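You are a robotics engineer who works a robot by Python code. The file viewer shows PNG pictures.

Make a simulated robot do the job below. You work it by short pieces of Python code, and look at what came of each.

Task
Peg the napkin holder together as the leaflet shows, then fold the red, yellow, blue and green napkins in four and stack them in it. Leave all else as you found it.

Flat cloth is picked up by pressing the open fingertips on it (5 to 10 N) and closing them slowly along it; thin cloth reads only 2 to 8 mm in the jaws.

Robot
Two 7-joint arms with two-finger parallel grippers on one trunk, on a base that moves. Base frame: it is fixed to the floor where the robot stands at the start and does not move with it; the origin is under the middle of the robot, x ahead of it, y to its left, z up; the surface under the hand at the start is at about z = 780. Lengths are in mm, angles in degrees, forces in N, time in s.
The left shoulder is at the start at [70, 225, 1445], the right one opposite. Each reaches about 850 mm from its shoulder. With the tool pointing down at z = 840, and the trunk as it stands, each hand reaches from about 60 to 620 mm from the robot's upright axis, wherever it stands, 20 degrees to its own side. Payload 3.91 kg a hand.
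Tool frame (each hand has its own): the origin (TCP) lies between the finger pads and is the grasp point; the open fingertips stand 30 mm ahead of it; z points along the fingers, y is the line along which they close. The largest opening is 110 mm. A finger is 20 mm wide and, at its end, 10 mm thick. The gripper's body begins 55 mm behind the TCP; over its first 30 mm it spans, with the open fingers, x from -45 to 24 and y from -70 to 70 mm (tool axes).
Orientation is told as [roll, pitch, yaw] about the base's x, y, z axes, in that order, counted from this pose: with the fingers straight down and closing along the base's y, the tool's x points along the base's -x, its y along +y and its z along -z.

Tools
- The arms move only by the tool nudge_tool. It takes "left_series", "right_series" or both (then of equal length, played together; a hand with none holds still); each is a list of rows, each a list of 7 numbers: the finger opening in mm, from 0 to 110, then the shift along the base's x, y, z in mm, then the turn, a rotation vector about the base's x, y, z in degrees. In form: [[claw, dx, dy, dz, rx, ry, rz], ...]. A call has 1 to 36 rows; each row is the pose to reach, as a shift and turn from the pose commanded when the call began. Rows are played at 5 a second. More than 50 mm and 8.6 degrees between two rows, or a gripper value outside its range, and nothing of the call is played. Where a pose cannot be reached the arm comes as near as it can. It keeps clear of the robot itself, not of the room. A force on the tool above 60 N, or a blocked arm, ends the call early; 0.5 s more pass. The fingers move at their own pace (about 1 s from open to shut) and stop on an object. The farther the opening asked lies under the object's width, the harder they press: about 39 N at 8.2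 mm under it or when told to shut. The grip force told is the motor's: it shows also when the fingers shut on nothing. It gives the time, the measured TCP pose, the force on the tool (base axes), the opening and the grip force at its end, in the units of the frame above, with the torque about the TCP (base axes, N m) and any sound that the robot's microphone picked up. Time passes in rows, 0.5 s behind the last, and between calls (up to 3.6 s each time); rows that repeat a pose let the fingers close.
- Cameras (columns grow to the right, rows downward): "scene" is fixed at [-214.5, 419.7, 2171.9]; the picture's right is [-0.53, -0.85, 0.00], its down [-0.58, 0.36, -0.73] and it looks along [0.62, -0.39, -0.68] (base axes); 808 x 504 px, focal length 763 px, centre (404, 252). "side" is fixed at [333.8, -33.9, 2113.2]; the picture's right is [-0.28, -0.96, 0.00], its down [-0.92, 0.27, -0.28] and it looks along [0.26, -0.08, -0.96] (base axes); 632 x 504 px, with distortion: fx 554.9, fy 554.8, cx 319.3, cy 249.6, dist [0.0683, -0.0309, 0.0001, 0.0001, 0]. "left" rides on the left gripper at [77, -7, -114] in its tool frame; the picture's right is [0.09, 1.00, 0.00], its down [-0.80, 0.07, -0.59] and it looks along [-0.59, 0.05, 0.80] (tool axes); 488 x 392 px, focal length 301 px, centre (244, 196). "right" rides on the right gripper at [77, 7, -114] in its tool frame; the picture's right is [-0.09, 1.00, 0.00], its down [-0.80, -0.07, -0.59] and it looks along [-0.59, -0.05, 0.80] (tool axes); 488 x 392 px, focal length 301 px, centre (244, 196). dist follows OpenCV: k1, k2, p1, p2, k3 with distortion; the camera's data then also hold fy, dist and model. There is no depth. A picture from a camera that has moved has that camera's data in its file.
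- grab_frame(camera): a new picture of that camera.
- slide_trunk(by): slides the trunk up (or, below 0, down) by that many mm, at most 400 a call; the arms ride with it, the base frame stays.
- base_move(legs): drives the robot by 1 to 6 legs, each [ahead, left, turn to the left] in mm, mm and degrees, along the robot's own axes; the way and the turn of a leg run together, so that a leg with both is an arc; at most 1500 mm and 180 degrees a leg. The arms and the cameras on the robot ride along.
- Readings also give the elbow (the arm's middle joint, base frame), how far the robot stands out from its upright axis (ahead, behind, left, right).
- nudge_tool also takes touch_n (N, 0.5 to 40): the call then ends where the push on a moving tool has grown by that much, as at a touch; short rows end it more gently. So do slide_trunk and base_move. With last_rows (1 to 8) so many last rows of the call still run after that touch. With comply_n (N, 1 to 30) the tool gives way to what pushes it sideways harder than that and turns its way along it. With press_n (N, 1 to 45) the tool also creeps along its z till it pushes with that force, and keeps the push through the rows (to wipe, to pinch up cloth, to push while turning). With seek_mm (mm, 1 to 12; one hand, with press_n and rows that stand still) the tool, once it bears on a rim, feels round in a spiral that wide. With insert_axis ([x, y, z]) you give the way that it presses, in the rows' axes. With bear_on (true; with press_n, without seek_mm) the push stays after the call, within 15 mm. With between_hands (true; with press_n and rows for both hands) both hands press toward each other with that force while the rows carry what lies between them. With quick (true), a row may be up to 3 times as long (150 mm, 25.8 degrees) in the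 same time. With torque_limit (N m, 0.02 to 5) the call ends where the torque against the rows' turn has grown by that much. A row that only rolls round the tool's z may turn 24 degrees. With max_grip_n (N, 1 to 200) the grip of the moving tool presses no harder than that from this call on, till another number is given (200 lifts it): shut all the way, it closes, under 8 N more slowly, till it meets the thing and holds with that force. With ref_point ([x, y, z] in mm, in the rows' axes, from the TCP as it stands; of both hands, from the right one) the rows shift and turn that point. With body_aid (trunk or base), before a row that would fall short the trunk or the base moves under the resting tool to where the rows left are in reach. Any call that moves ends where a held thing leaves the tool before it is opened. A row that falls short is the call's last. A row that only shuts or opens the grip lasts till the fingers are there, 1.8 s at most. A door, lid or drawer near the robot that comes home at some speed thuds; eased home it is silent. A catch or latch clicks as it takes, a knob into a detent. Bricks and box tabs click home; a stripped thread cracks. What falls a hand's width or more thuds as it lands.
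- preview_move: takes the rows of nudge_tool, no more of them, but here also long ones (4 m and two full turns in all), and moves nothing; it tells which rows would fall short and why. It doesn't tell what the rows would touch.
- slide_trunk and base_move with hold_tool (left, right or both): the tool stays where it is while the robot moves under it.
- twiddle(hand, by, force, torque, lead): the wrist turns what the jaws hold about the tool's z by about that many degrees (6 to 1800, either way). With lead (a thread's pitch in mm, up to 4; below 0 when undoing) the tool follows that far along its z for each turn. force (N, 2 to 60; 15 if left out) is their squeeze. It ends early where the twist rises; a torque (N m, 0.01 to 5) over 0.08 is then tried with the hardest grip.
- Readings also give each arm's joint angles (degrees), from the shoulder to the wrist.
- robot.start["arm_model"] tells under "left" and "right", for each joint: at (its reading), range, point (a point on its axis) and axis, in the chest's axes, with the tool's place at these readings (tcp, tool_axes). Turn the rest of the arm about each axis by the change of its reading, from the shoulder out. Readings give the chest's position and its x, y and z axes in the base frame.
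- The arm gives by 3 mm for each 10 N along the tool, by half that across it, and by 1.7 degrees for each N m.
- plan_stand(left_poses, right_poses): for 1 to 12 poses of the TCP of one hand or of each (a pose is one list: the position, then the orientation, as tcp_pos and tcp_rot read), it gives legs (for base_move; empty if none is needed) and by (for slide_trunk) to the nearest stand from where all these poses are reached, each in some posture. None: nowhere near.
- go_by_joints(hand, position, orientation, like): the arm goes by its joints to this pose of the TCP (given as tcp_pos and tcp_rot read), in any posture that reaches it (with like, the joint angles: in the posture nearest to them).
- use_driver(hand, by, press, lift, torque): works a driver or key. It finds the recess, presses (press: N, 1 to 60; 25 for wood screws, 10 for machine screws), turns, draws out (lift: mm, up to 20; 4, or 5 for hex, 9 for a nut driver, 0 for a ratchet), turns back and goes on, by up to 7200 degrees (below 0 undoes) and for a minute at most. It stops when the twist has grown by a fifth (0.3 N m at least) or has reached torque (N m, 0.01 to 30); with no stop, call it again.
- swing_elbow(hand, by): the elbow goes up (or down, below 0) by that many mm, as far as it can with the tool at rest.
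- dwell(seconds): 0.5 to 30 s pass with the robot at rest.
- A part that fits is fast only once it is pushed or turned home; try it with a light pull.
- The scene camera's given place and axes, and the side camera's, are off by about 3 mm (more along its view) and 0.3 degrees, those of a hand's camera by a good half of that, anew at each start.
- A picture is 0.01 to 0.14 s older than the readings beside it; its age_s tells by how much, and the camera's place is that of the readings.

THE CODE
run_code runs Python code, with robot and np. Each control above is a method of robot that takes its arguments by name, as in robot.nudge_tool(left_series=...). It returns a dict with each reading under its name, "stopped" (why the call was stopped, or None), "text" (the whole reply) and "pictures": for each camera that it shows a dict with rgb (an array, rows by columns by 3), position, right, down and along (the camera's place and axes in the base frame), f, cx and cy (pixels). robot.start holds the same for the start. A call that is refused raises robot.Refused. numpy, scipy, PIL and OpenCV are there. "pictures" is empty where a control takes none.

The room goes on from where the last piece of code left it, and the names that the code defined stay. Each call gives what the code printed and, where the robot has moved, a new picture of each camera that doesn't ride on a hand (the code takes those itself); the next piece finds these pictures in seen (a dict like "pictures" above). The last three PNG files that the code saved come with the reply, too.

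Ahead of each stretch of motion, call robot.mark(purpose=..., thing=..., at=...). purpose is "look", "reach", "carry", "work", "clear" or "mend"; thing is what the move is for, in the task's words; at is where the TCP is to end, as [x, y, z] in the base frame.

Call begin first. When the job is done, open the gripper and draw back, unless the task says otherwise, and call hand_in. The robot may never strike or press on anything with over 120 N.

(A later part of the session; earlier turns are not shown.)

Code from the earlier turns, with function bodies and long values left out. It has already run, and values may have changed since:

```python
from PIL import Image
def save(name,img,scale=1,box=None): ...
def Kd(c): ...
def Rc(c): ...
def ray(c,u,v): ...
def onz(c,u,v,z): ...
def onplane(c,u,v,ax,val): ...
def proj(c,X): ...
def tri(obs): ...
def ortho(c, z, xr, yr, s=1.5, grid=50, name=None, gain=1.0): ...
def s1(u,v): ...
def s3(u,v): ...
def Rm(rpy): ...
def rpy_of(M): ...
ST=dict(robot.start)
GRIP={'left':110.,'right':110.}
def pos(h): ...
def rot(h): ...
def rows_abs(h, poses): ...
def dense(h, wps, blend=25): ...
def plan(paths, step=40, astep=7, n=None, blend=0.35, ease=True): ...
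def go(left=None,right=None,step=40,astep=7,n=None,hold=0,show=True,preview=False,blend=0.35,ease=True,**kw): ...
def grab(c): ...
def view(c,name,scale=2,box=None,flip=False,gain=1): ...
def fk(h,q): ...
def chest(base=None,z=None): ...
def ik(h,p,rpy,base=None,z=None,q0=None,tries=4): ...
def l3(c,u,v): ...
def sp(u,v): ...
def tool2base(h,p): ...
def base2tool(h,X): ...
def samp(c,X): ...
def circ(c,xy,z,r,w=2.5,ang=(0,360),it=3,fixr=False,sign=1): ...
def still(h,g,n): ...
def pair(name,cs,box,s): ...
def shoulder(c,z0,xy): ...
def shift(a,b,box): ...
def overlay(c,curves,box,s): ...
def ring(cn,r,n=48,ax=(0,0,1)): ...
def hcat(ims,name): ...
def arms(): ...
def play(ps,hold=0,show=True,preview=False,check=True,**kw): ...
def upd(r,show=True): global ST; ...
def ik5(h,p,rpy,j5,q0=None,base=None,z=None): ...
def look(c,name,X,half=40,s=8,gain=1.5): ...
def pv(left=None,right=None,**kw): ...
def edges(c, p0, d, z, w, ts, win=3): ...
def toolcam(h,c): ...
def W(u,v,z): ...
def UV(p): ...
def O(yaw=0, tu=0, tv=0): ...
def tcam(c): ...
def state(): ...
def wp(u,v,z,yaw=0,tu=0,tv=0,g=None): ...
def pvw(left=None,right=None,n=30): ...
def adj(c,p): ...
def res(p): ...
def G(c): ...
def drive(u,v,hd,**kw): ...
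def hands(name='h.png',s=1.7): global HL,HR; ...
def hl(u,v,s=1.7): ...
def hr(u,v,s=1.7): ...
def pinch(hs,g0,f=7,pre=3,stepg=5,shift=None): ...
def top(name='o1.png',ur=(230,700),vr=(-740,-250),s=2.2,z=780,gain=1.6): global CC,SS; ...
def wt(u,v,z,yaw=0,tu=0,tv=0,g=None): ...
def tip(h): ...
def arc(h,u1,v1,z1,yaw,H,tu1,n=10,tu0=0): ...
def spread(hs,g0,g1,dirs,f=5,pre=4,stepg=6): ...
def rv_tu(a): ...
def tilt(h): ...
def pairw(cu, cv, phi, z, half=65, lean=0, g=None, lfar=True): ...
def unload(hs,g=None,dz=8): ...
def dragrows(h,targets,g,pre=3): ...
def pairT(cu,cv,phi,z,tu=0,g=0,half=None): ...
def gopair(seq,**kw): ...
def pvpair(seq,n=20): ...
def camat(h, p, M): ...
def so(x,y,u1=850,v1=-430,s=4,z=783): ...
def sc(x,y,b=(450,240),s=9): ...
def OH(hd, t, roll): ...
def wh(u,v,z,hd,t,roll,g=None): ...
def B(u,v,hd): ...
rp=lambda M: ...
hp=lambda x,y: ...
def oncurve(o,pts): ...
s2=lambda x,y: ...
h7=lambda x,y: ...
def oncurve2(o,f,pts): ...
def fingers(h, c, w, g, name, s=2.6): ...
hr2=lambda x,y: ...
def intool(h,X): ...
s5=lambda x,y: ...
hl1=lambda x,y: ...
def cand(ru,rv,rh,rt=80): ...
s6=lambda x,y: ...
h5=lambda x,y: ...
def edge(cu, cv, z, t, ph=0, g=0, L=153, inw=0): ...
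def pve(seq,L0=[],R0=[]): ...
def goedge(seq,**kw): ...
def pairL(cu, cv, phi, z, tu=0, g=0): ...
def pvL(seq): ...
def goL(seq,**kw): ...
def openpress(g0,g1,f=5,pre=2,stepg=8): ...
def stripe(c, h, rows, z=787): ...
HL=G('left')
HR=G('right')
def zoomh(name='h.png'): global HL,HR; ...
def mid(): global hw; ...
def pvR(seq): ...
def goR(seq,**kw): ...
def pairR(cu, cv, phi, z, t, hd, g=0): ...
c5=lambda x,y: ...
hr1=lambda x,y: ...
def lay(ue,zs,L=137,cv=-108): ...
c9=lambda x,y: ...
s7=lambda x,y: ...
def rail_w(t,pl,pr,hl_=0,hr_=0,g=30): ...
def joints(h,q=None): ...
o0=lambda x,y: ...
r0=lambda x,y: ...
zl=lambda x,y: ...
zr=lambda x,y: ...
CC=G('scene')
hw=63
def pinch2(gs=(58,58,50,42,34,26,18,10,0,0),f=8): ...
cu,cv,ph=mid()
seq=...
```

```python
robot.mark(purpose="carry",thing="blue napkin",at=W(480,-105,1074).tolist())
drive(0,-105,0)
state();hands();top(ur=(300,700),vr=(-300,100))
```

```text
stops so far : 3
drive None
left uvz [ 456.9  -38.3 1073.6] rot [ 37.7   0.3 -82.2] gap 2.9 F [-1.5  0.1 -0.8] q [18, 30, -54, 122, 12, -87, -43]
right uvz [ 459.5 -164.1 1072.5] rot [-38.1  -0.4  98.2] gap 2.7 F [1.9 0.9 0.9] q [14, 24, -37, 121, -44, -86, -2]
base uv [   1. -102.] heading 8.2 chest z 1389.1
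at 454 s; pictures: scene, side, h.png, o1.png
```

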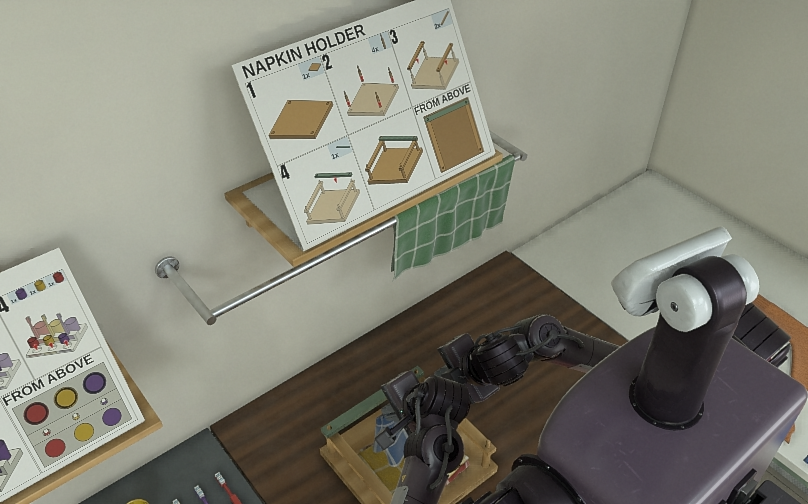

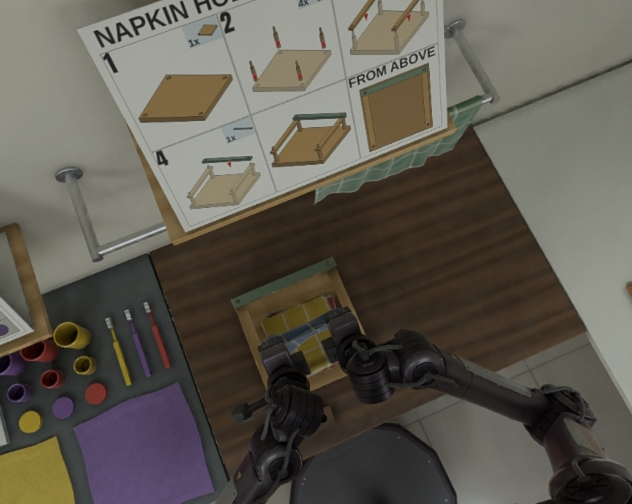

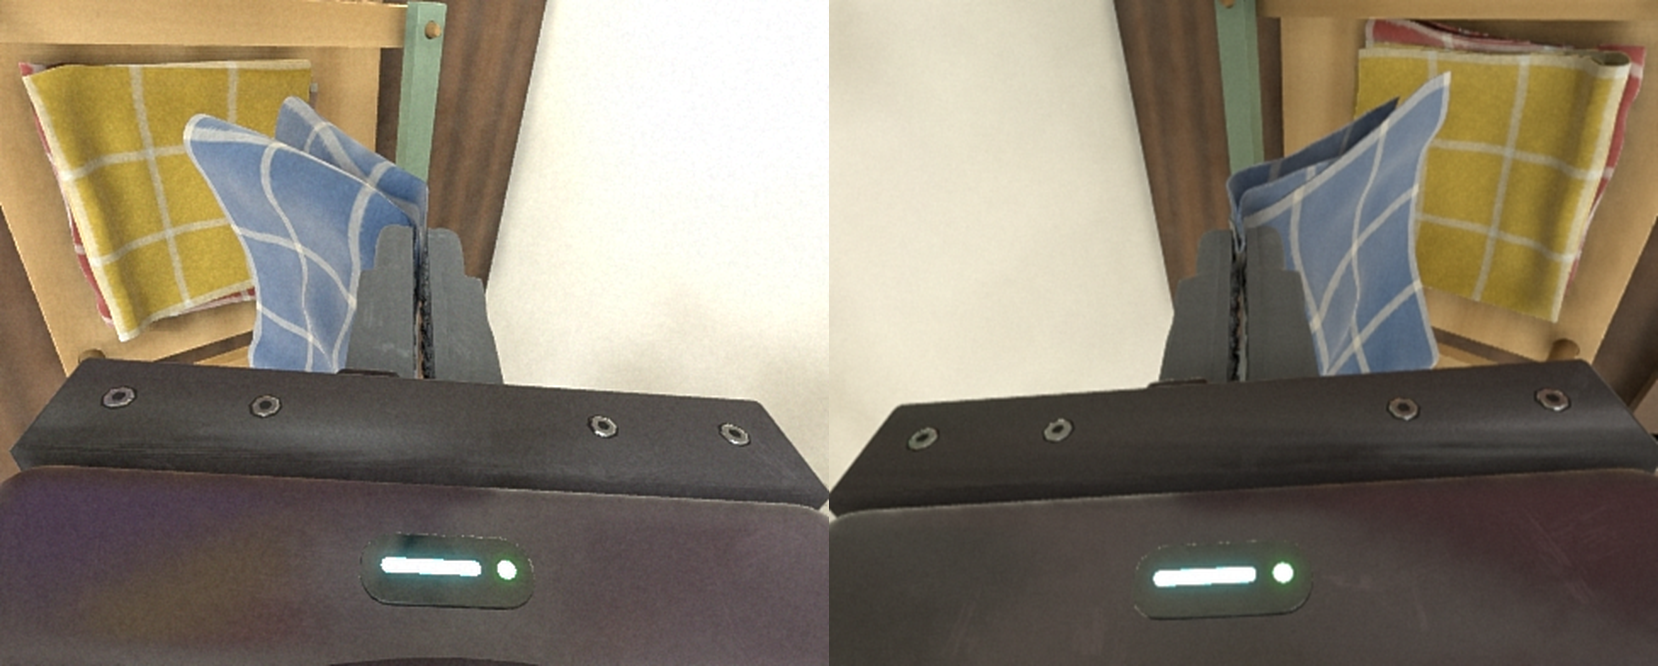

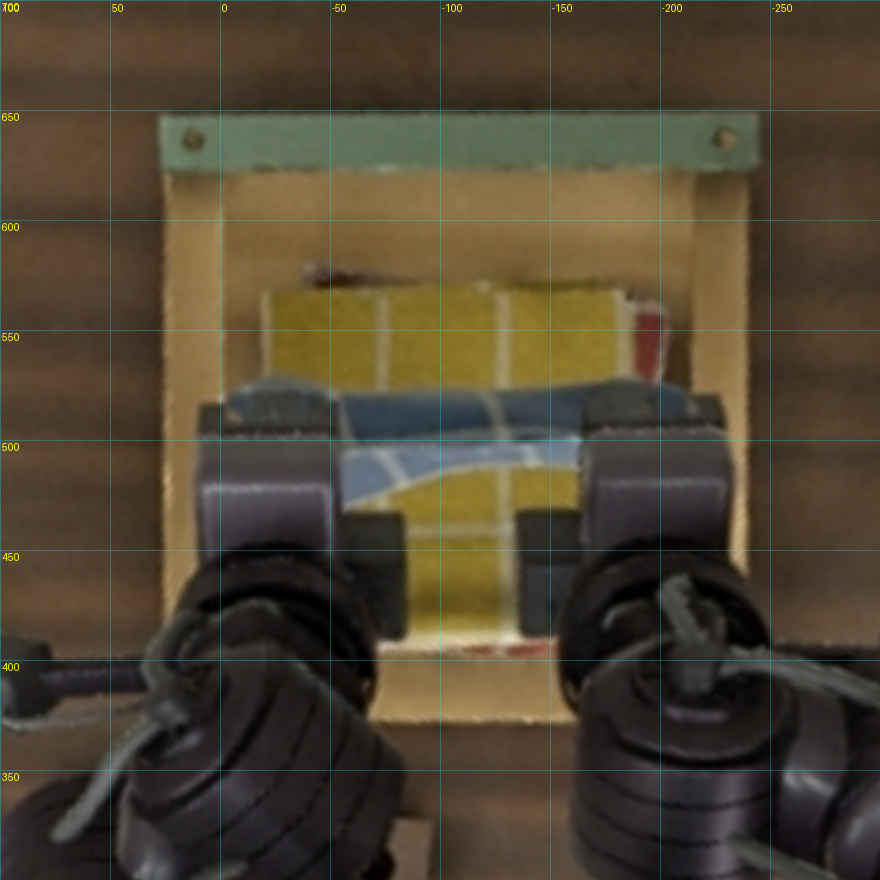

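```python
print(tip('left'),tip('right'))
print('near-left',tri([hl1(190,125),hr1(1436,362)]))
for v in(-20,-25):print('near-left',onplane(*hl1(190,125),1,v),'far-left',onplane(*hl1(288,100),1,v))
for v in(-180,-190):print('near-right',onplane(*hr1(1449,73),1,v),'far-right',onplane(*hr1(1398,97),1,v))
# stack's corners
print('yellow near-left',tri([hl1(25,75),hr1(1557,318)]),'near-right',tri([hl1(125,338),hr1(1632,55)]))
```

```text
[ 475.28402171  -37.89204632 1049.86361939] [ 478.02695485 -163.57273347 1048.89252465]
near-left (array([452.4, -31.1, 908.8]), [1.1, 1.1])
near-left [441.57363166 -20.         949.60157759] far-left [496.56710219 -20.         920.63087115]
near-left [446.93271143 -25.         931.35346205] far-left [506.6913041  -25.         899.87247661]
near-right [ 486.3498729  -180.          860.79020451] far-right [ 490.07539658 -180.          914.18716577]
near-right [ 470.34125485 -190.          907.73517559] far-right [ 473.47693427 -190.          952.67805257]
yellow near-left (array([403.8, -26.5, 817.6]), [0.1, 0.1]) near-right (array([ 411.9, -186.2,  831.4]), [0.6, 0.6])
at 454 s; pictures: none, as the robot has not moved
```

```python
CY=-104
seq=[(545,-103,90,1032,36,0)]+lay(581,817,140,CY)[:5]
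print(np.round(seq,0))
robot.mark(purpose="carry",thing="blue napkin",at=W(*seq[-1][:2],seq[-1][3]+24).tolist())
goR(seq,step=17)
state();hands()
```

```text
[[ 545. -103.   90. 1032.   36.    0.]
 [ 594. -104.   90.  996.   34.    0.]
 [ 593. -104.   90.  972.   33.    0.]
 [ 585. -104.   90.  958.   33.    0.]
 [ 566. -104.   90.  948.   34.    0.]
 [ 540. -104.   90.  932.   35.    0.]]
t 457.7 stopped: None
  left pos [523.   25.2 957.1] rot [ 34.8  -0.1 -83.1] F [-1.1 -0.6 -0.6] gap 2.9 grip 7.6
  right pos [538.4 -99.3 957.1] rot [-34.8   0.2  96.9] F [1.5 0.3 1.3] gap 2.9 grip 39.3
   stops so far : 3
left uvz [522.2 -38.7 957.1] rot [ 34.8  -0.1 -83.1] gap 2.9 F [-1.2 -0.5 -0.6] q [13, 17, -46, 96, 10, -68, -52]
right uvz [ 522.3 -164.2  957.1] rot [-34.8   0.2  96.9] gap 2.9 F [1.5 0.1 1.3] q [28, 29, -58, 97, -23, -68, -6]
base uv [   1. -102.] heading 8.2 chest z 1388.8
at 458 s; pictures: scene, side, h.png
```

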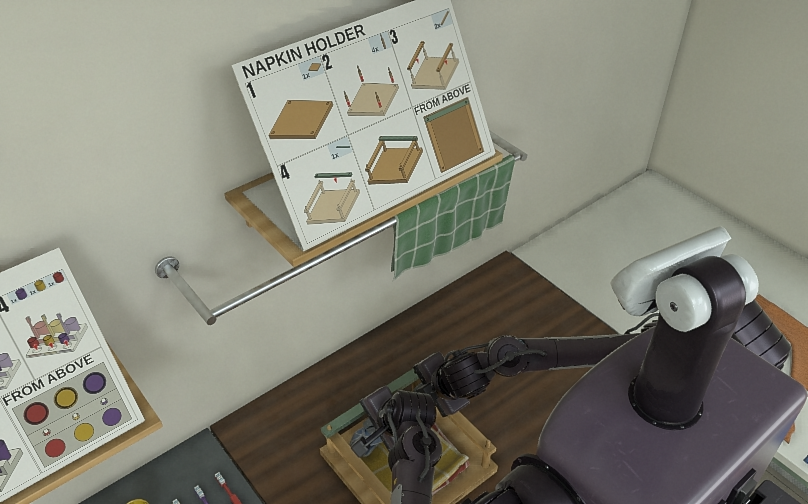

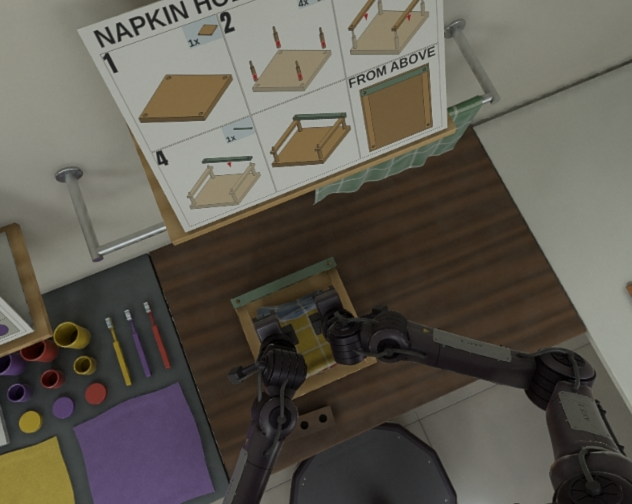

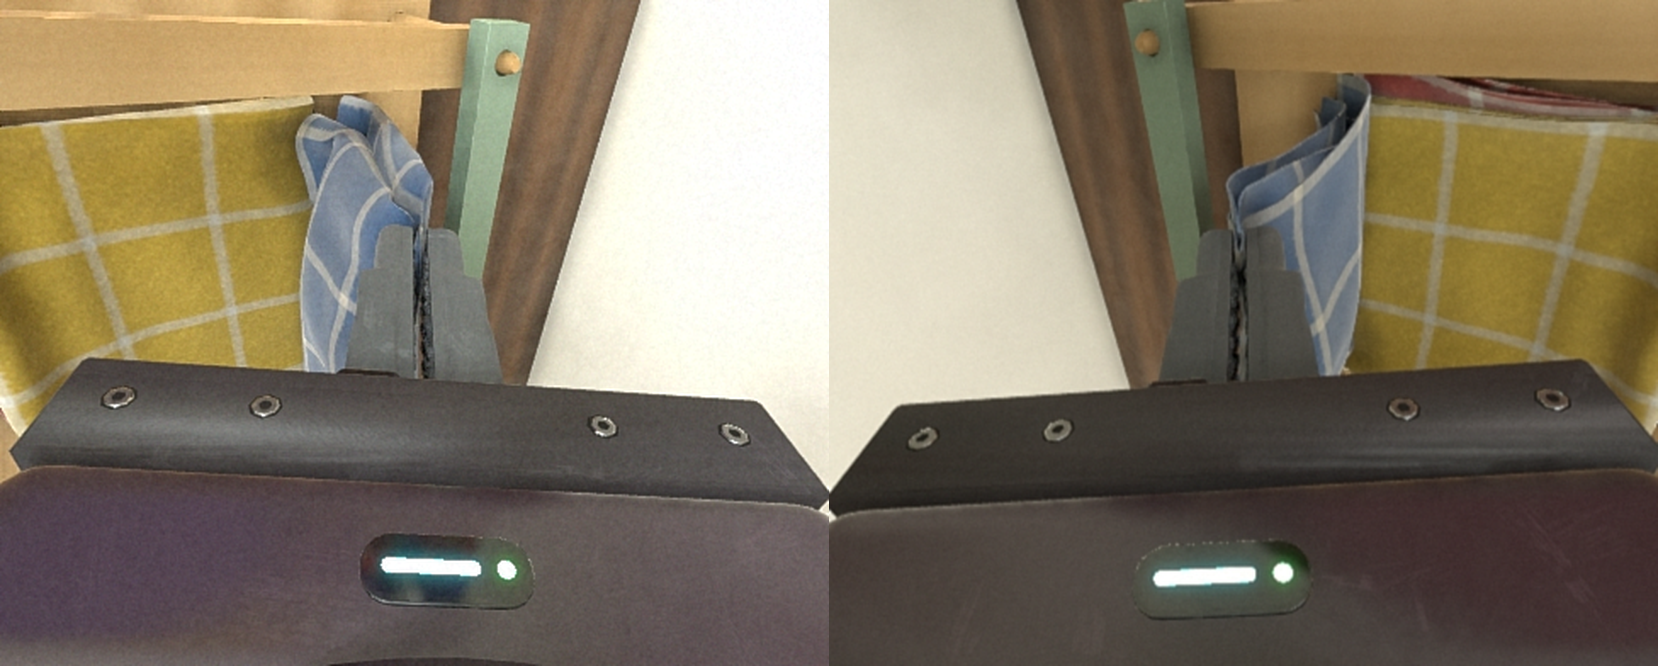

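```python
zoomh()
hcat([Image.fromarray(HL['rgb']).crop((140,30,290,230)).resize((750,1000),Image.BICUBIC),Image.fromarray(HR['rgb']).crop((220,20,370,220)).resize((750,1000),Image.BICUBIC)],'h.png')
for p in[(300,135),(315,115),(342,97),(365,98),(312,200)]:print(p,onz(*hl1(*p),815).round(0),onz(*hl1(*p),805).round(0))
for p in[(1340,75),(1365,82),(1325,98),(1340,105),(1345,370)]:print(p,onz(*hr1(*p),815).round(0),onz(*hr1(*p),805).round(0))
```

```text
(300, 135) [554. -34. 815.] [558. -38. 805.]
(315, 115) [562. -26. 815.] [566. -29. 805.]
(342, 97) [576. -19. 815.] [581. -21. 805.]
(365, 98) [588. -20. 815.] [594. -22. 805.]
(312, 200) [559. -67. 815.] [563. -72. 805.]
(1340, 75) [ 565. -195.  815.] [ 570. -193.  805.]
(1365, 82) [ 553. -192.  815.] [ 557. -190.  805.]
(1325, 98) [ 572. -185.  815.] [ 578. -182.  805.]
(1340, 105) [ 564. -182.  815.] [ 569. -179.  805.]
(1345, 370) [557. -23. 815.] [561. -14. 805.]
at 458 s; pictures: h.png
```

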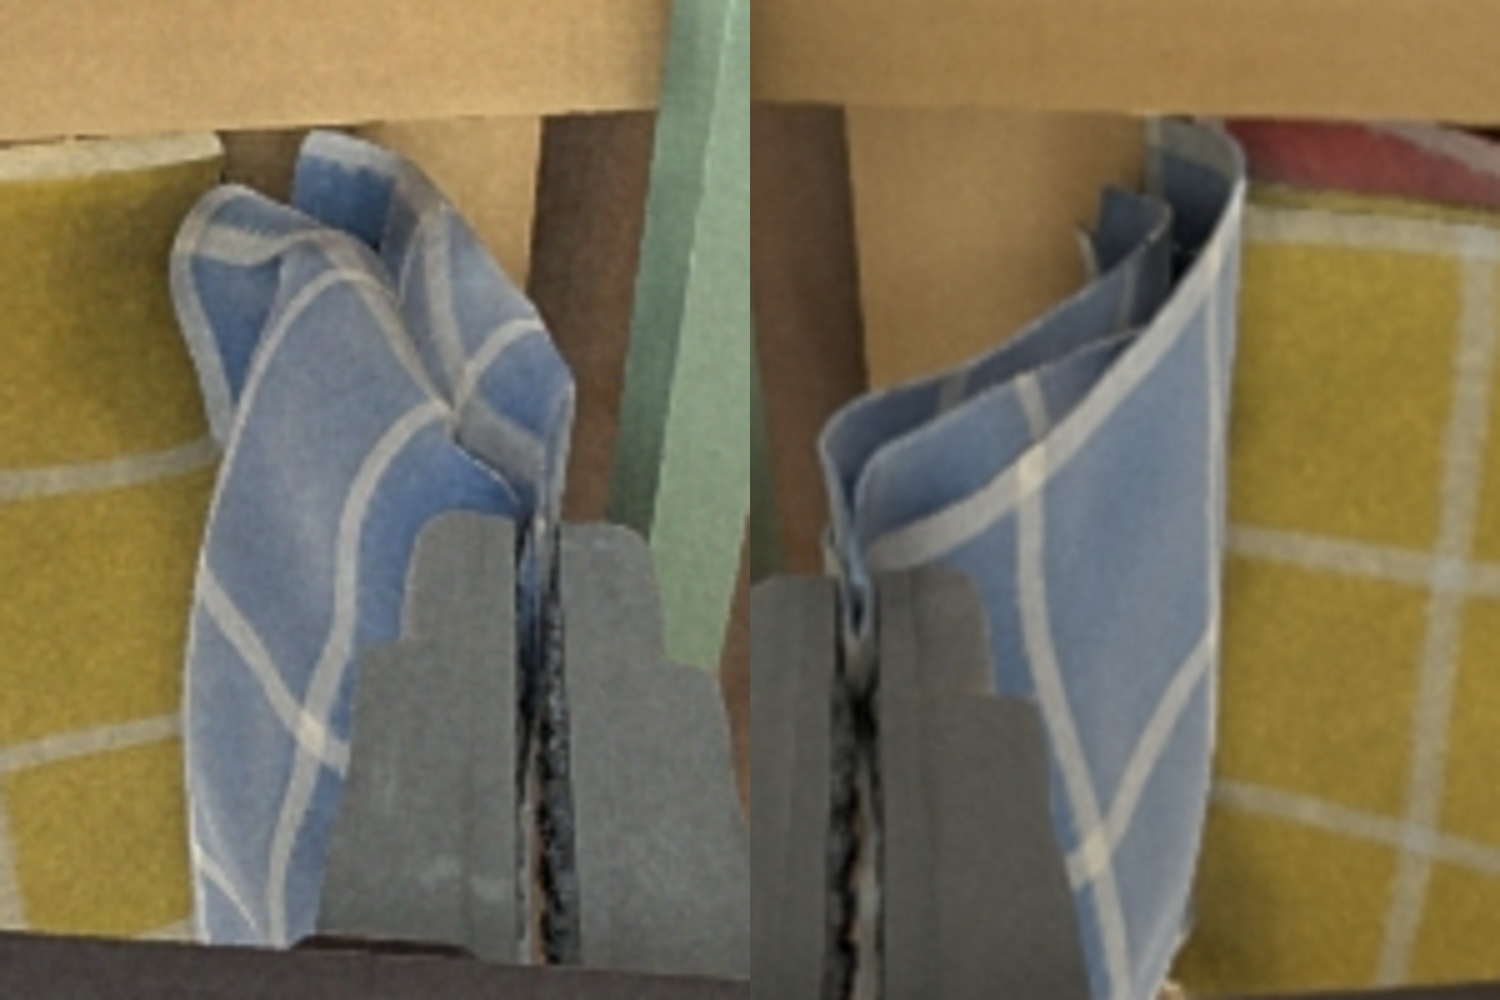

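```python
seq=[(518,CY,90,943,36,0),(490,CY,90,938,37,0),(464,CY,90,918,38,0),(446,CY,90,892,40,0)]
goR(seq,step=17)
state();hands()
```

```text
t 460.0 stopped: None
  left pos [427.5  11.9 914.9] rot [ 40.4  -0.2 -83. ] F [ 1.1 -0.1 -0.2] gap 2.7 grip 7.4
  right pos [ 443.5 -113.3  915.9] rot [-40.1  -0.2  96.9] F [ 1.1 -0.3  1.3] gap 2.9 grip 39.3
   stops so far : 3
left uvz [425.8 -40.3 914.9] rot [ 40.4  -0.2 -83. ] gap 2.7 F [ 1.1 -0.2 -0.2] q [15, 30, -74, 103, 38, -62, -49]
right uvz [ 426.4 -166.5  915.9] rot [-40.1  -0.2  96.9] gap 2.9 F [ 1.1 -0.4  1.3] q [41, 38, -99, 106, 12, -69, -3]
base uv [   1. -102.] heading 8.2 chest z 1389.3
at 460 s; pictures: scene, side, h.png
```

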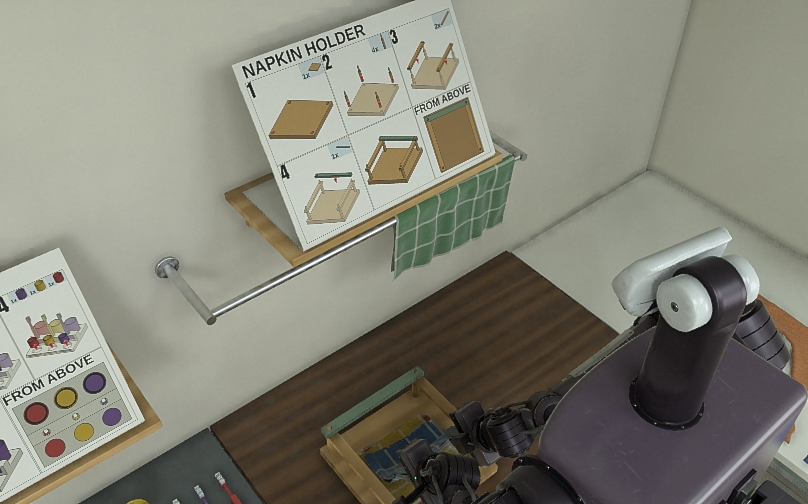

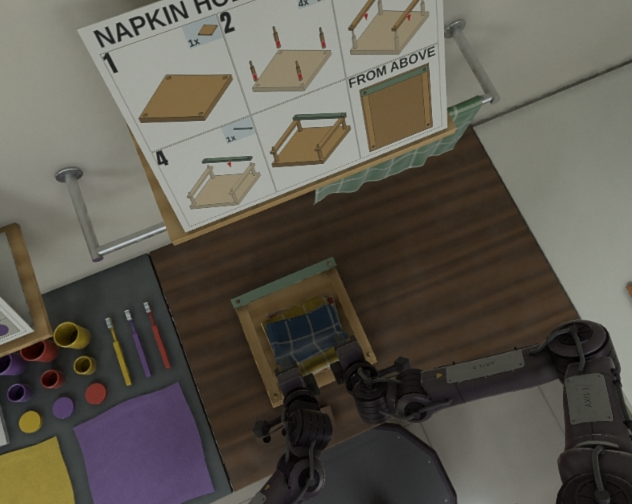

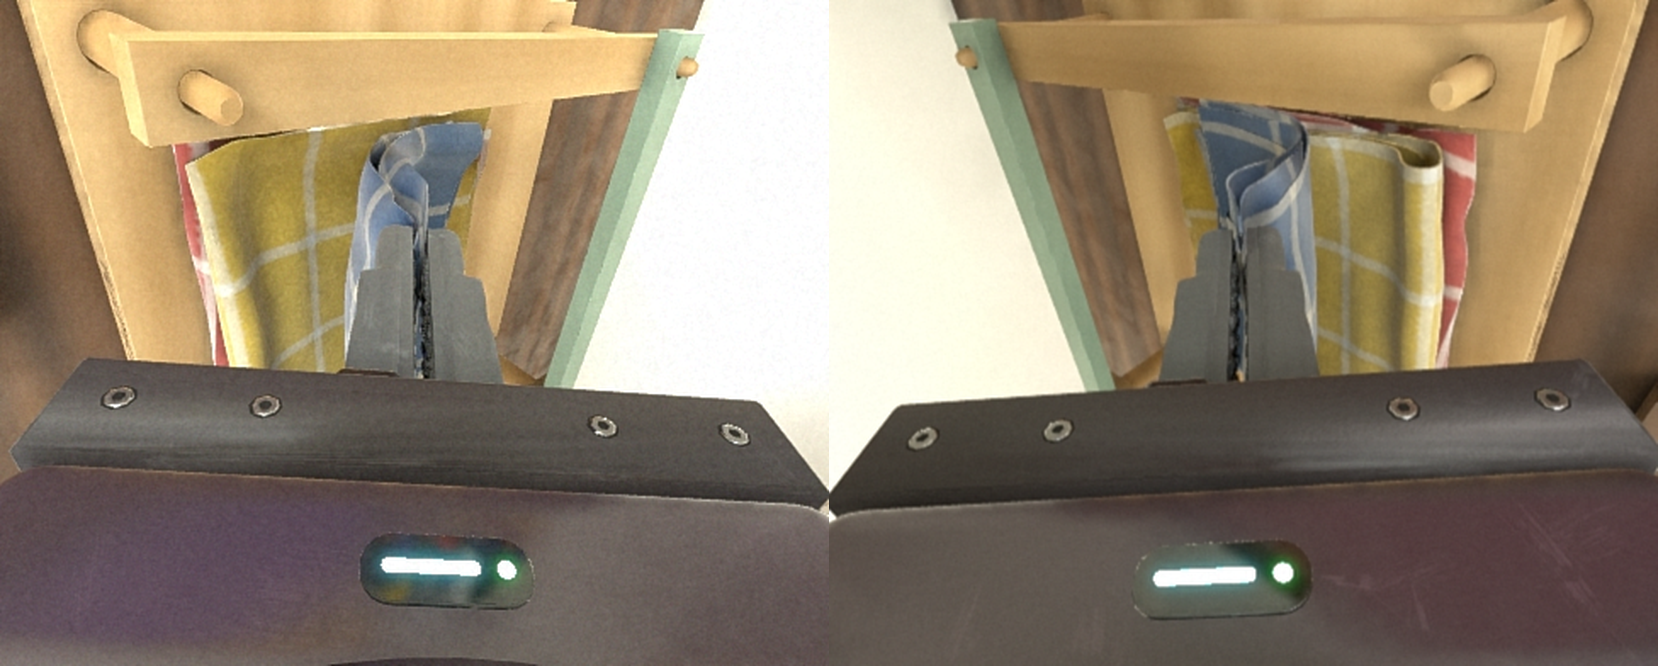

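```python
top(ur=(350,660),vr=(-260,40),s=3.2,z=820,gain=2.0)
hcat([Image.fromarray(HL['rgb']).crop((170,40,320,240)).resize((750,1000),Image.BICUBIC),Image.fromarray(HR['rgb']).crop((170,40,320,240)).resize((750,1000),Image.BICUBIC)],'h.png')
for p in[(482,124),(480,155),(460,178),(450,228)]:print(p,onz(*hl1(*p),820).round(0))
for p in[(1203,101),(1198,125),(1208,165),(1218,225)]:print(p,onz(*hr1(*p),820).round(0))
```

```text
(482, 124) [549. -28. 820.]
(480, 155) [551. -43. 820.]
(460, 178) [538. -53. 820.]
(450, 228) [536. -81. 820.]
(1203, 101) [ 529. -191.  820.]
(1198, 125) [ 534. -180.  820.]
(1208, 165) [ 531. -162.  820.]
(1218, 225) [ 530. -130.  820.]
at 460 s; pictures: o1.png, h.png
```

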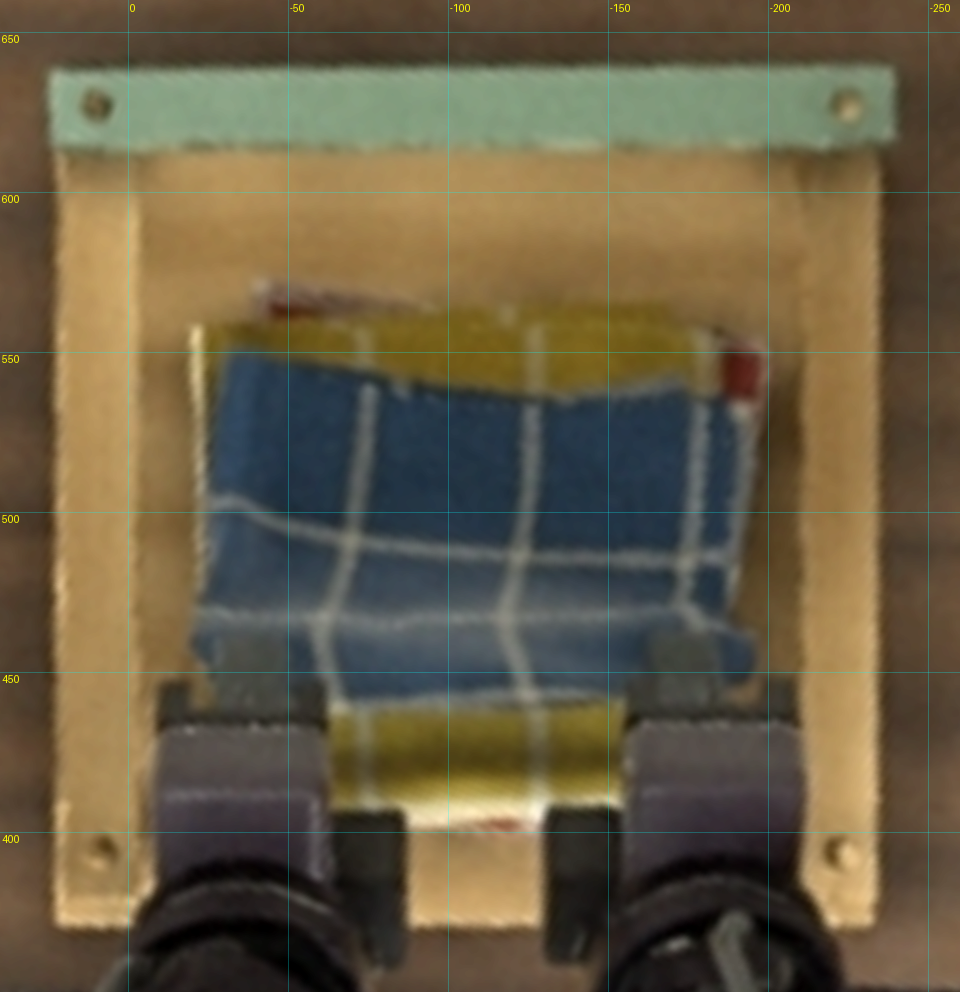

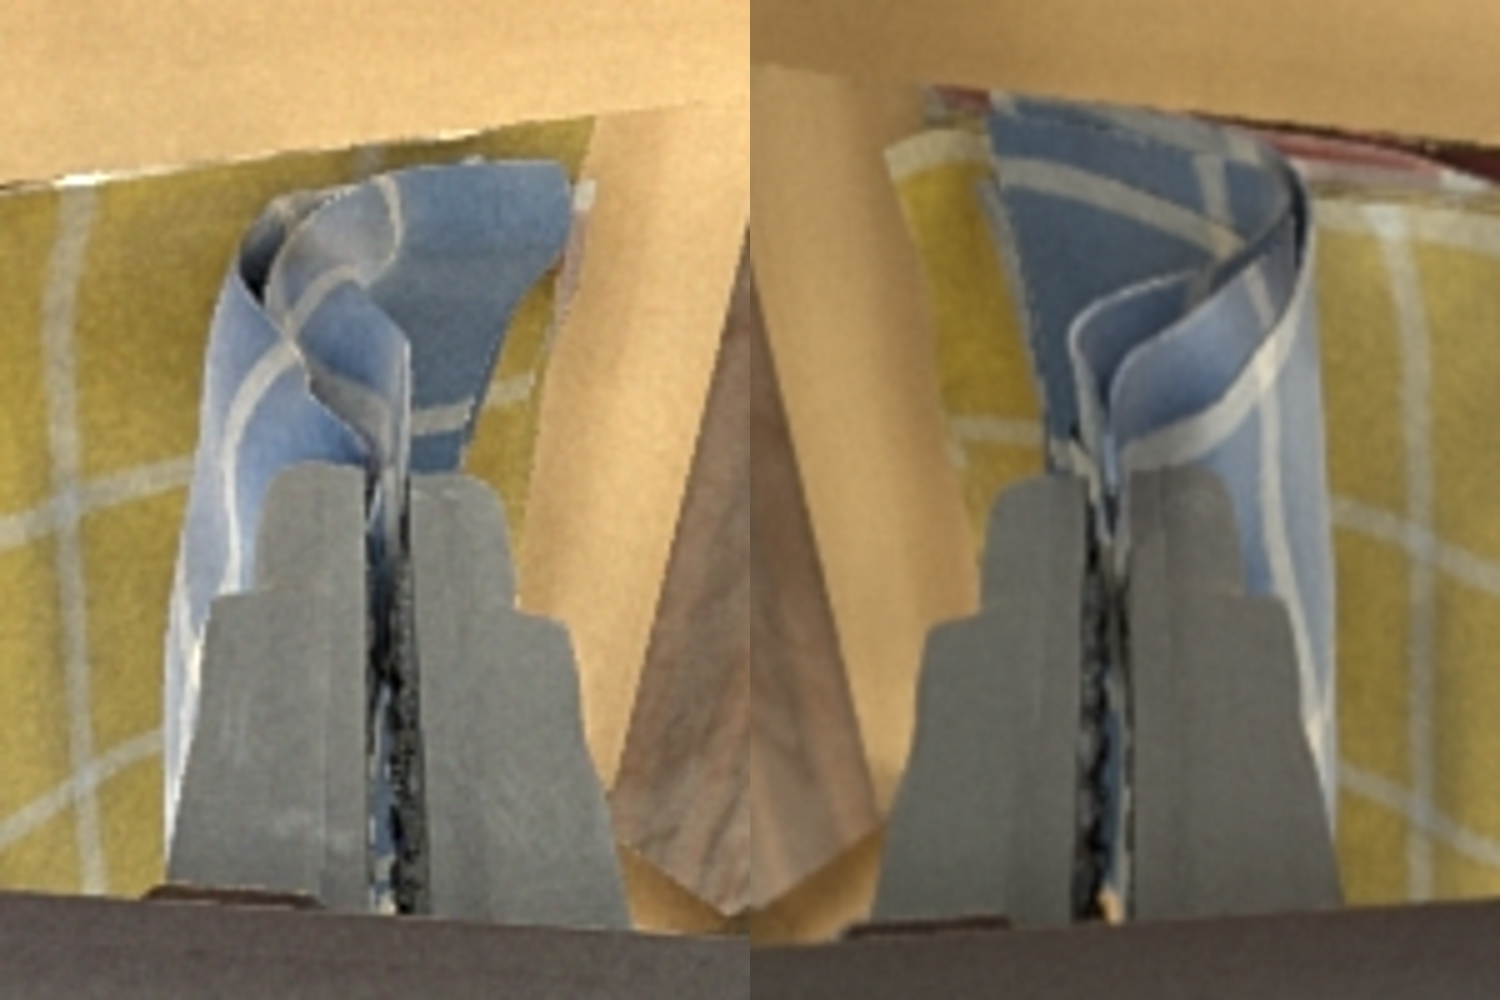

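```python
robot.mark(purpose="mend",thing="blue napkin",at=W(505,CY,955).tolist())
seq=[(478,CY,90,930,39,0),(512,CY,90,966,37,0),(545,CY,90,986,35,0),(582,CY,90,988,34,0),(594,CY,90,974,33,0),(586,CY,90,961,33,0),(552,CY,90,953,34,0),(523,CY,90,932,36,0)]
goR(seq,step=19)
state()
HL=G('left');HR=G('right')
hcat([Image.fromarray(HL['rgb']).crop((140,30,290,230)).resize((750,1000),Image.BICUBIC),Image.fromarray(HR['rgb']).crop((200,20,350,220)).resize((750,1000),Image.BICUBIC)],'h.png')
top(ur=(350,660),vr=(-260,40),s=3.2,z=820,gain=2.0)
```

```text
t 463.8 stopped: None
  left pos [506.7  20.5 956.4] rot [ 35.9   0.  -82.7] F [ 0.4 -0.1 -1. ] gap 2.7 grip 7.8
  right pos [ 522.  -104.1  956.1] rot [-35.8   0.2  97. ] F [ 0.7 -0.6  1.4] gap 2.9 grip 39.0
   stops so far : 3
left uvz [505.4 -41.4 956.4] rot [ 35.9   0.  -82.7] gap 2.7 F [ 0.4 -0.1 -1. ] q [12, 20, -50, 99, 17, -68, -54]
right uvz [ 505.4 -166.9  956.1] rot [-35.8   0.2  97. ] gap 2.9 F [ 0.6 -0.7  1.4] q [27, 32, -61, 101, -17, -68, -8]
base uv [   1. -102.] heading 8.2 chest z 1388.6
at 464 s; pictures: scene, side, h.png, o1.png
```

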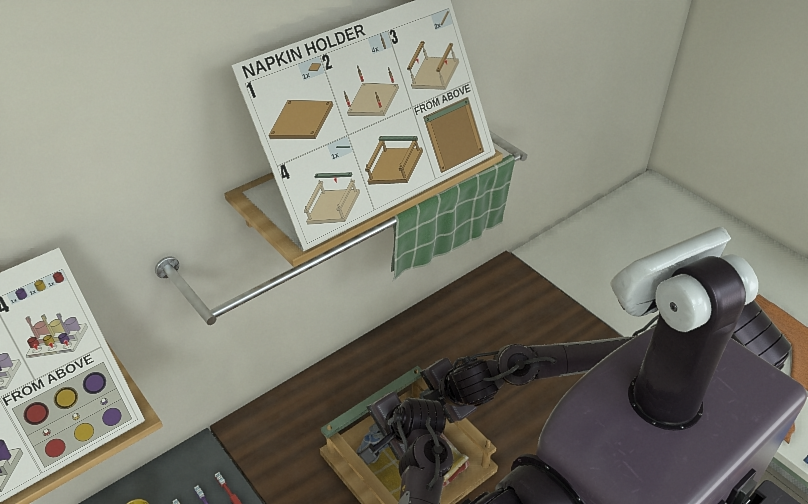

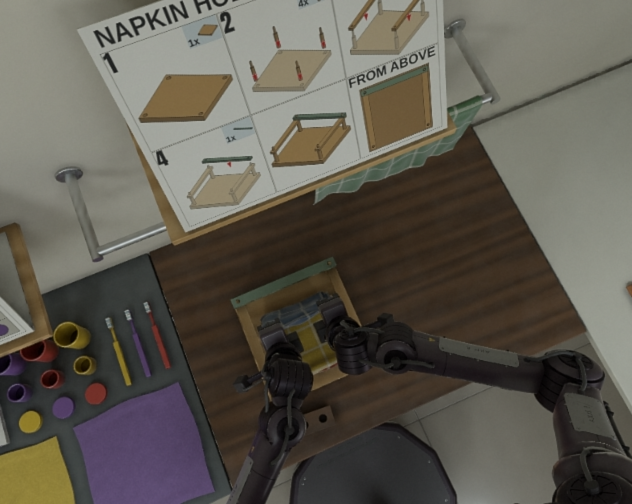

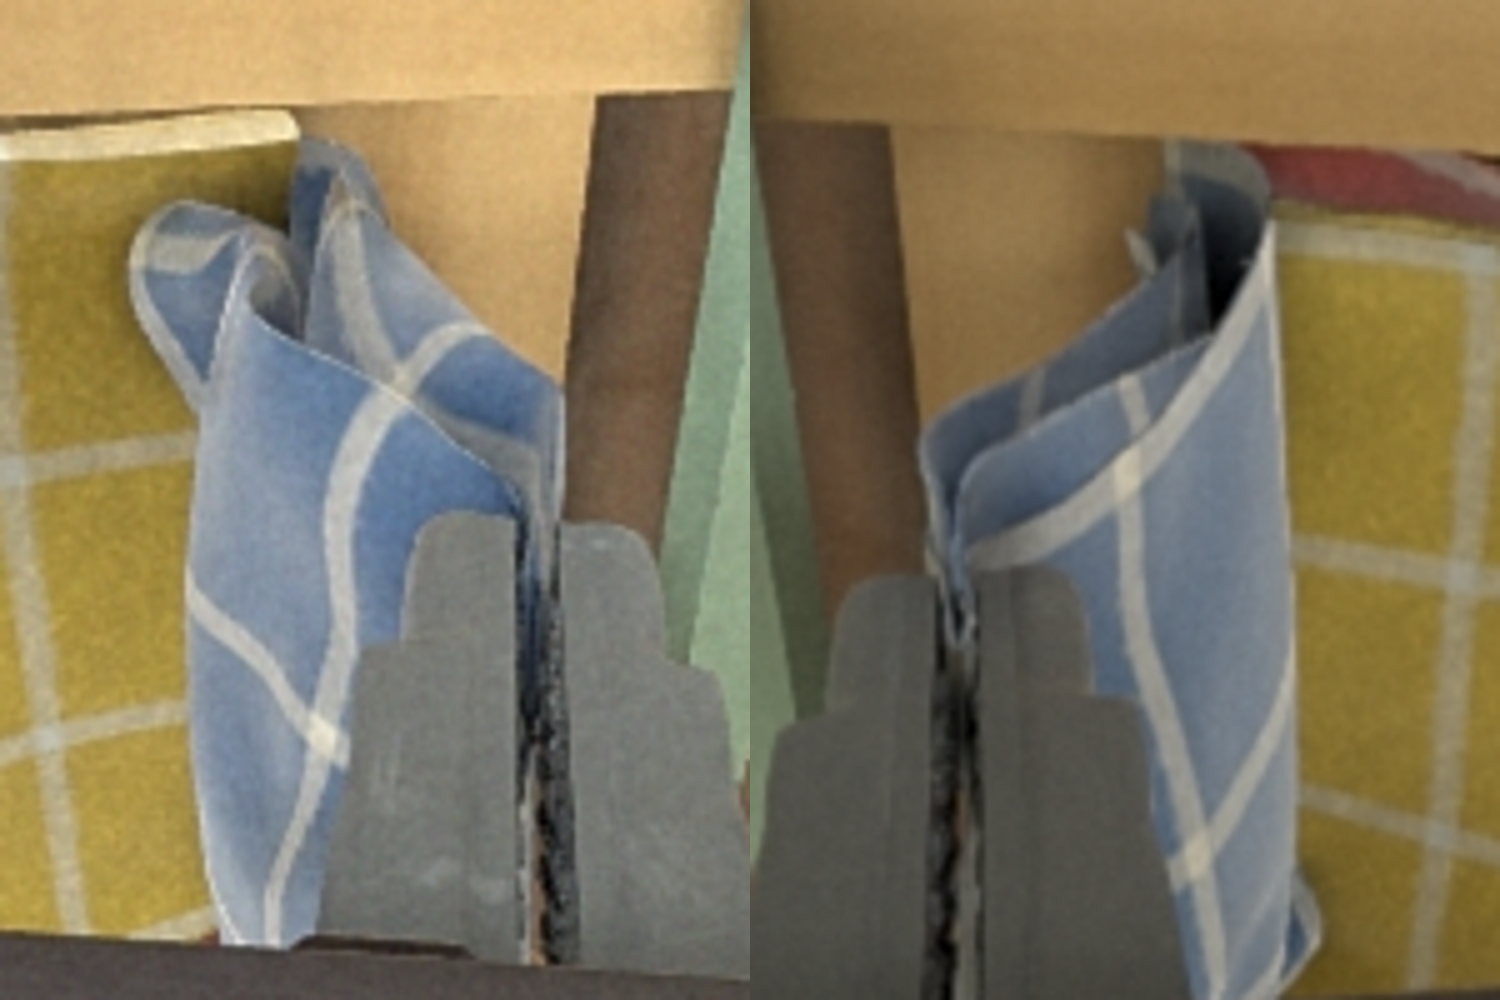

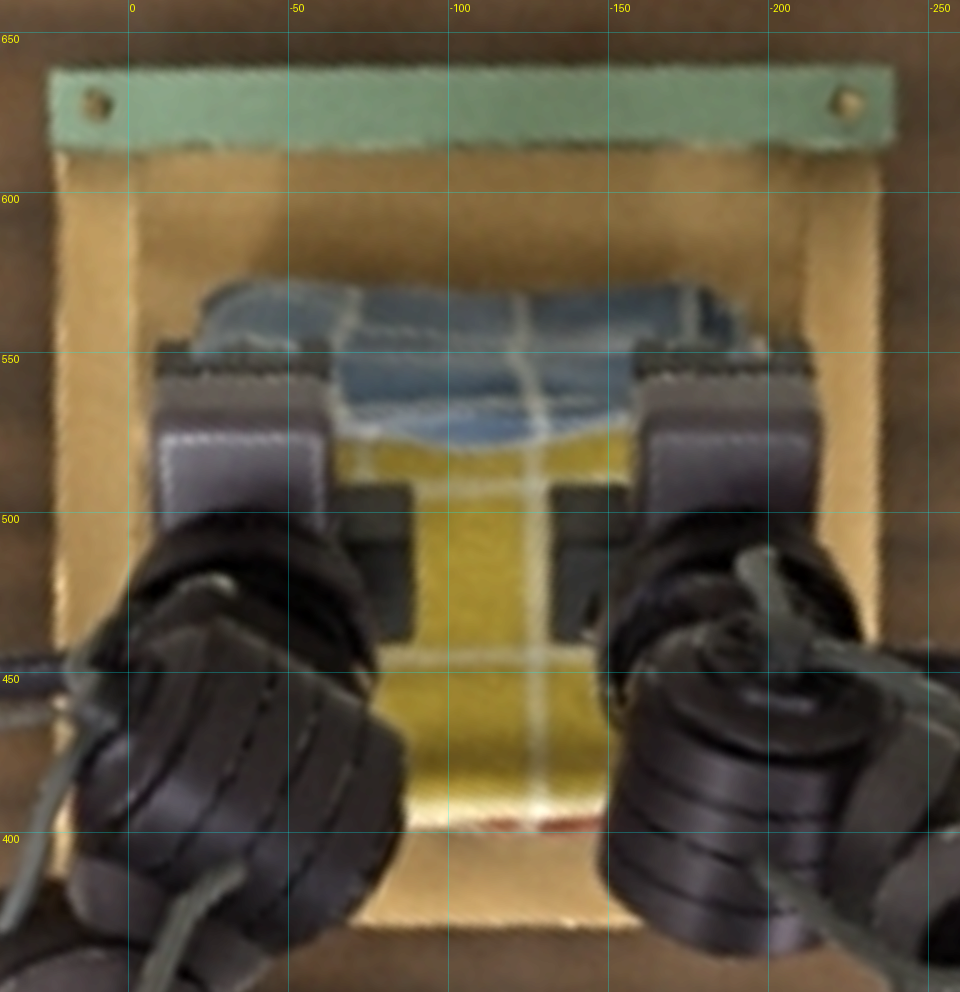

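```python
l5=lambda x,y:(HL,140+x/5,30+y/5);r5=lambda x,y:(HR,200+(x-750)/5,20+y/5)
for p in[(135,260),(190,202),(200,410),(285,235),(300,145),(360,160)]:print(p,onz(*l5(*p),818).round(0),onz(*l5(*p),828).round(0))
print(tri([l5(133,262),r5(1320,930)]))
a=Image.fromarray(CC['rgb']).crop((340,400,430,490)).resize((900,900),Image.BICUBIC)
b=Image.fromarray(HR['rgb']).crop((270,160,340,230)).resize((900,900),Image.BICUBIC)
hcat([a,b],'h.png')
Image.fromarray(HL['rgb']).crop((150,45,225,130)).resize((900,1020),Image.BICUBIC).save('o1.png')
```

```text
(135, 260) [530. -37. 818.] [526. -34. 828.]
(190, 202) [540. -29. 818.] [535. -26. 828.]
(200, 410) [540. -63. 818.] [536. -58. 828.]
(285, 235) [557. -35. 818.] [551. -32. 828.]
(300, 145) [559. -22. 818.] [554. -19. 828.]
(360, 160) [570. -24. 818.] [564. -22. 828.]
(array([534. , -40.5, 807.5]), [0.3, 0.3])
at 464 s; pictures: h.png, o1.png
```

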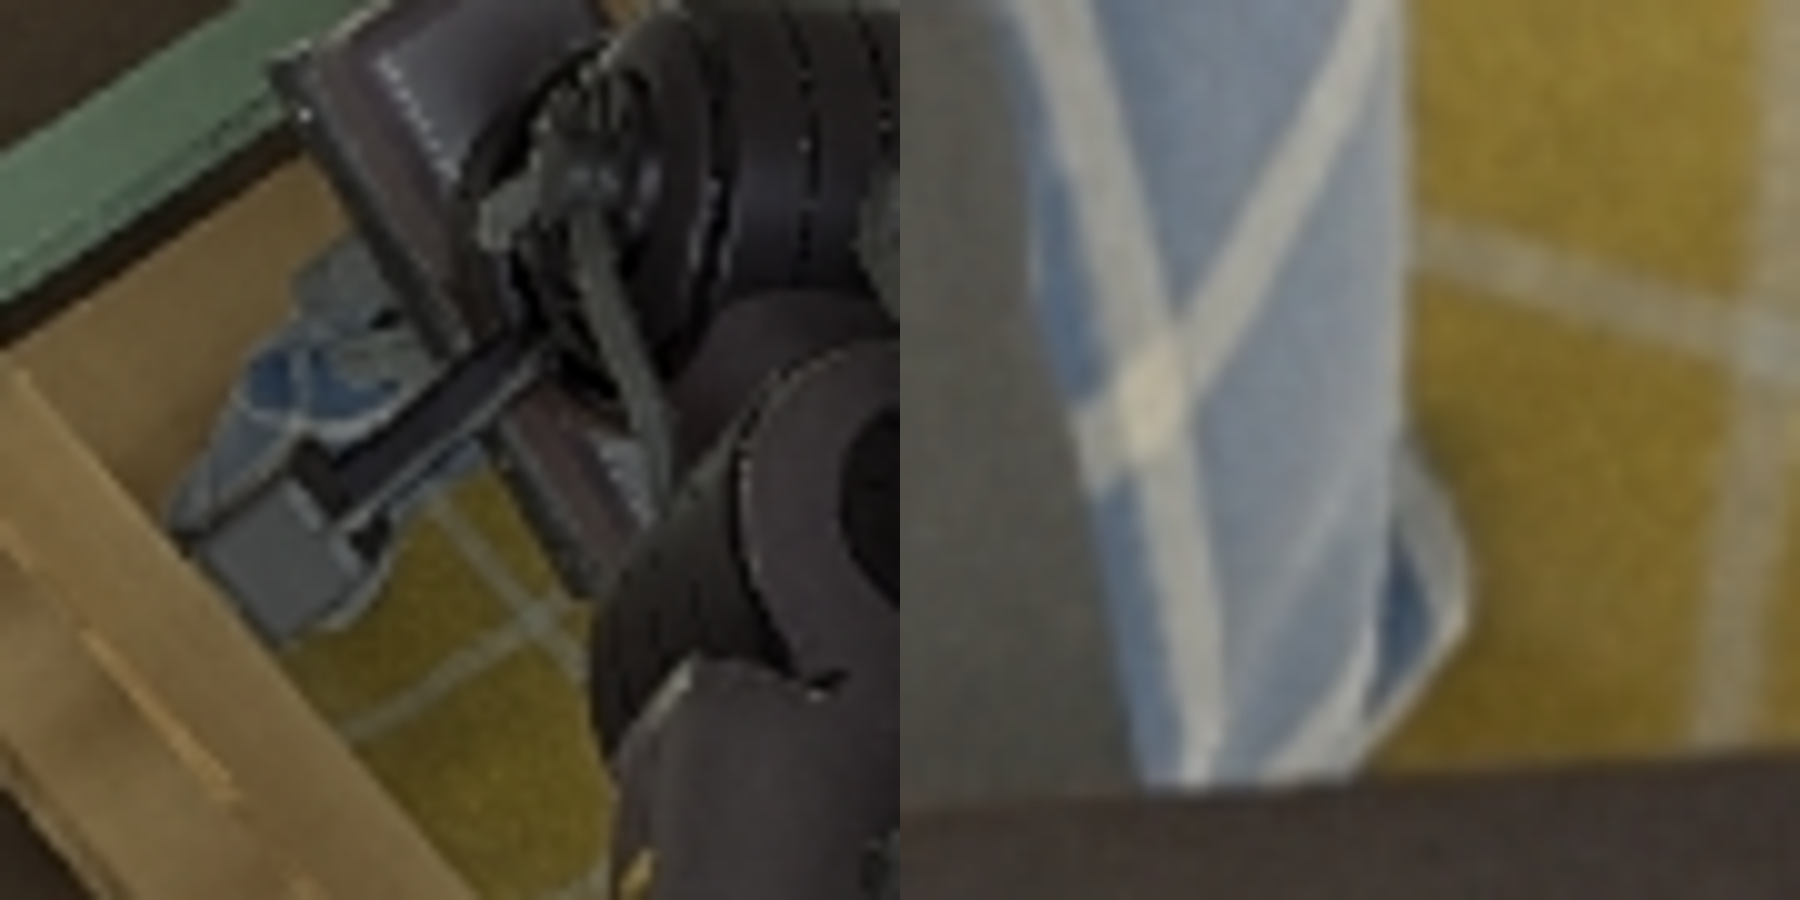

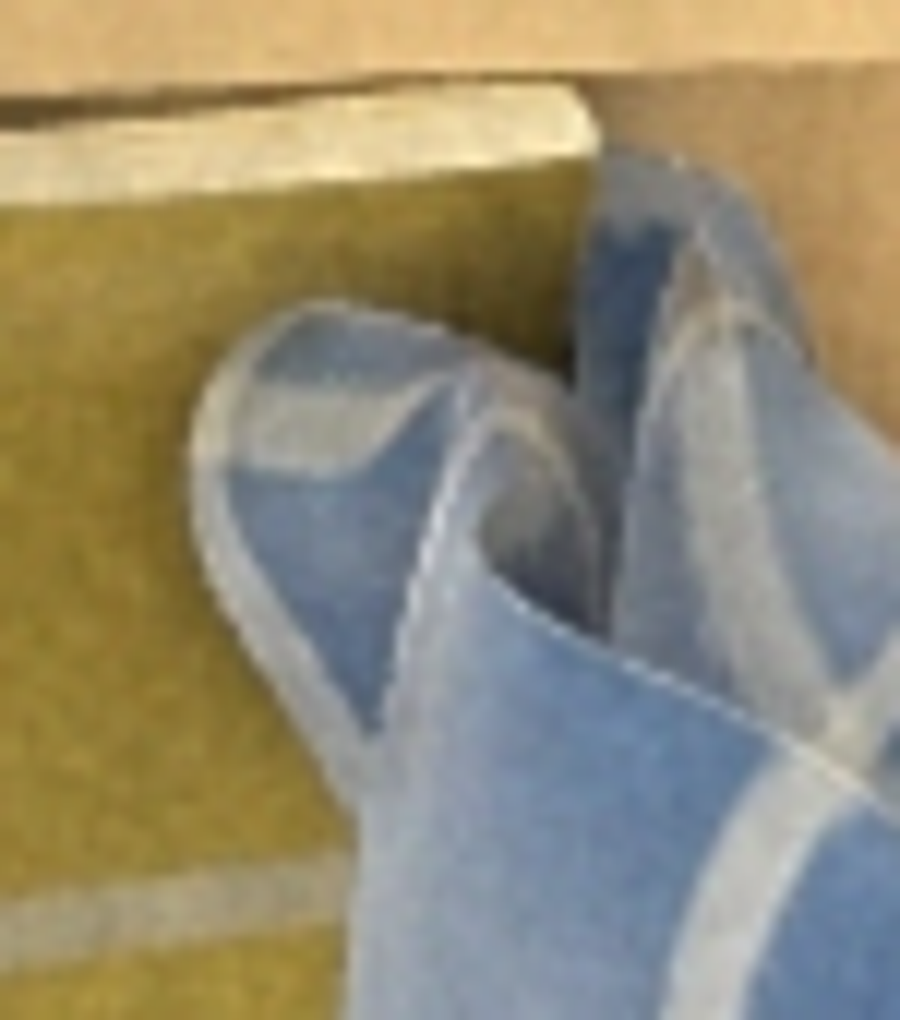

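```python
robot.mark(purpose="mend",thing="blue napkin",at=W(590,CY,985).tolist())
seq=[(540,CY,90,970,36,0),(556,CY,88,1000,35,-2),(590,CY,83,1004,34,-7),(608,CY,80,990,33,-10),(608,CY,80,960,33,-10)]
goR(seq,step=19)
state()
def hz():
    global HL,HR
    HL=G('left');HR=G('right')
    hcat([Image.fromarray(HL['rgb']).crop((140,30,290,230)).resize((750,1000),Image.BICUBIC),Image.fromarray(HR['rgb']).crop((200,20,350,220)).resize((750,1000),Image.BICUBIC)],'h.png')
hz()
```

```text
t 467.2 stopped: None
  left pos [602.8  34.9 984.9] rot [ 33.    0.3 -93.2] F [-2.1 -0.6 -1.2] gap 2.7 grip 7.9
  right pos [596.3 -91.4 984.6] rot [-33.5  -0.1  87.2] F [-0.3 -0.6  1.7] gap 2.9 grip 38.8
   stops so far : 3
left uvz [602.6 -38.8 984.9] rot [ 33.    0.3 -93.2] gap 2.7 F [-2.2 -0.3 -1.2] q [18, 4, -27, 84, -6, -67, -67]
right uvz [ 580.7 -163.4  984.6] rot [-33.5  -0.1  87.2] gap 2.9 F [-0.4 -0.6  1.7] q [30, 19, -48, 87, -24, -74, -8]
base uv [   1. -102.] heading 8.2 chest z 1388.6
at 467 s; pictures: scene, side, h.png
```

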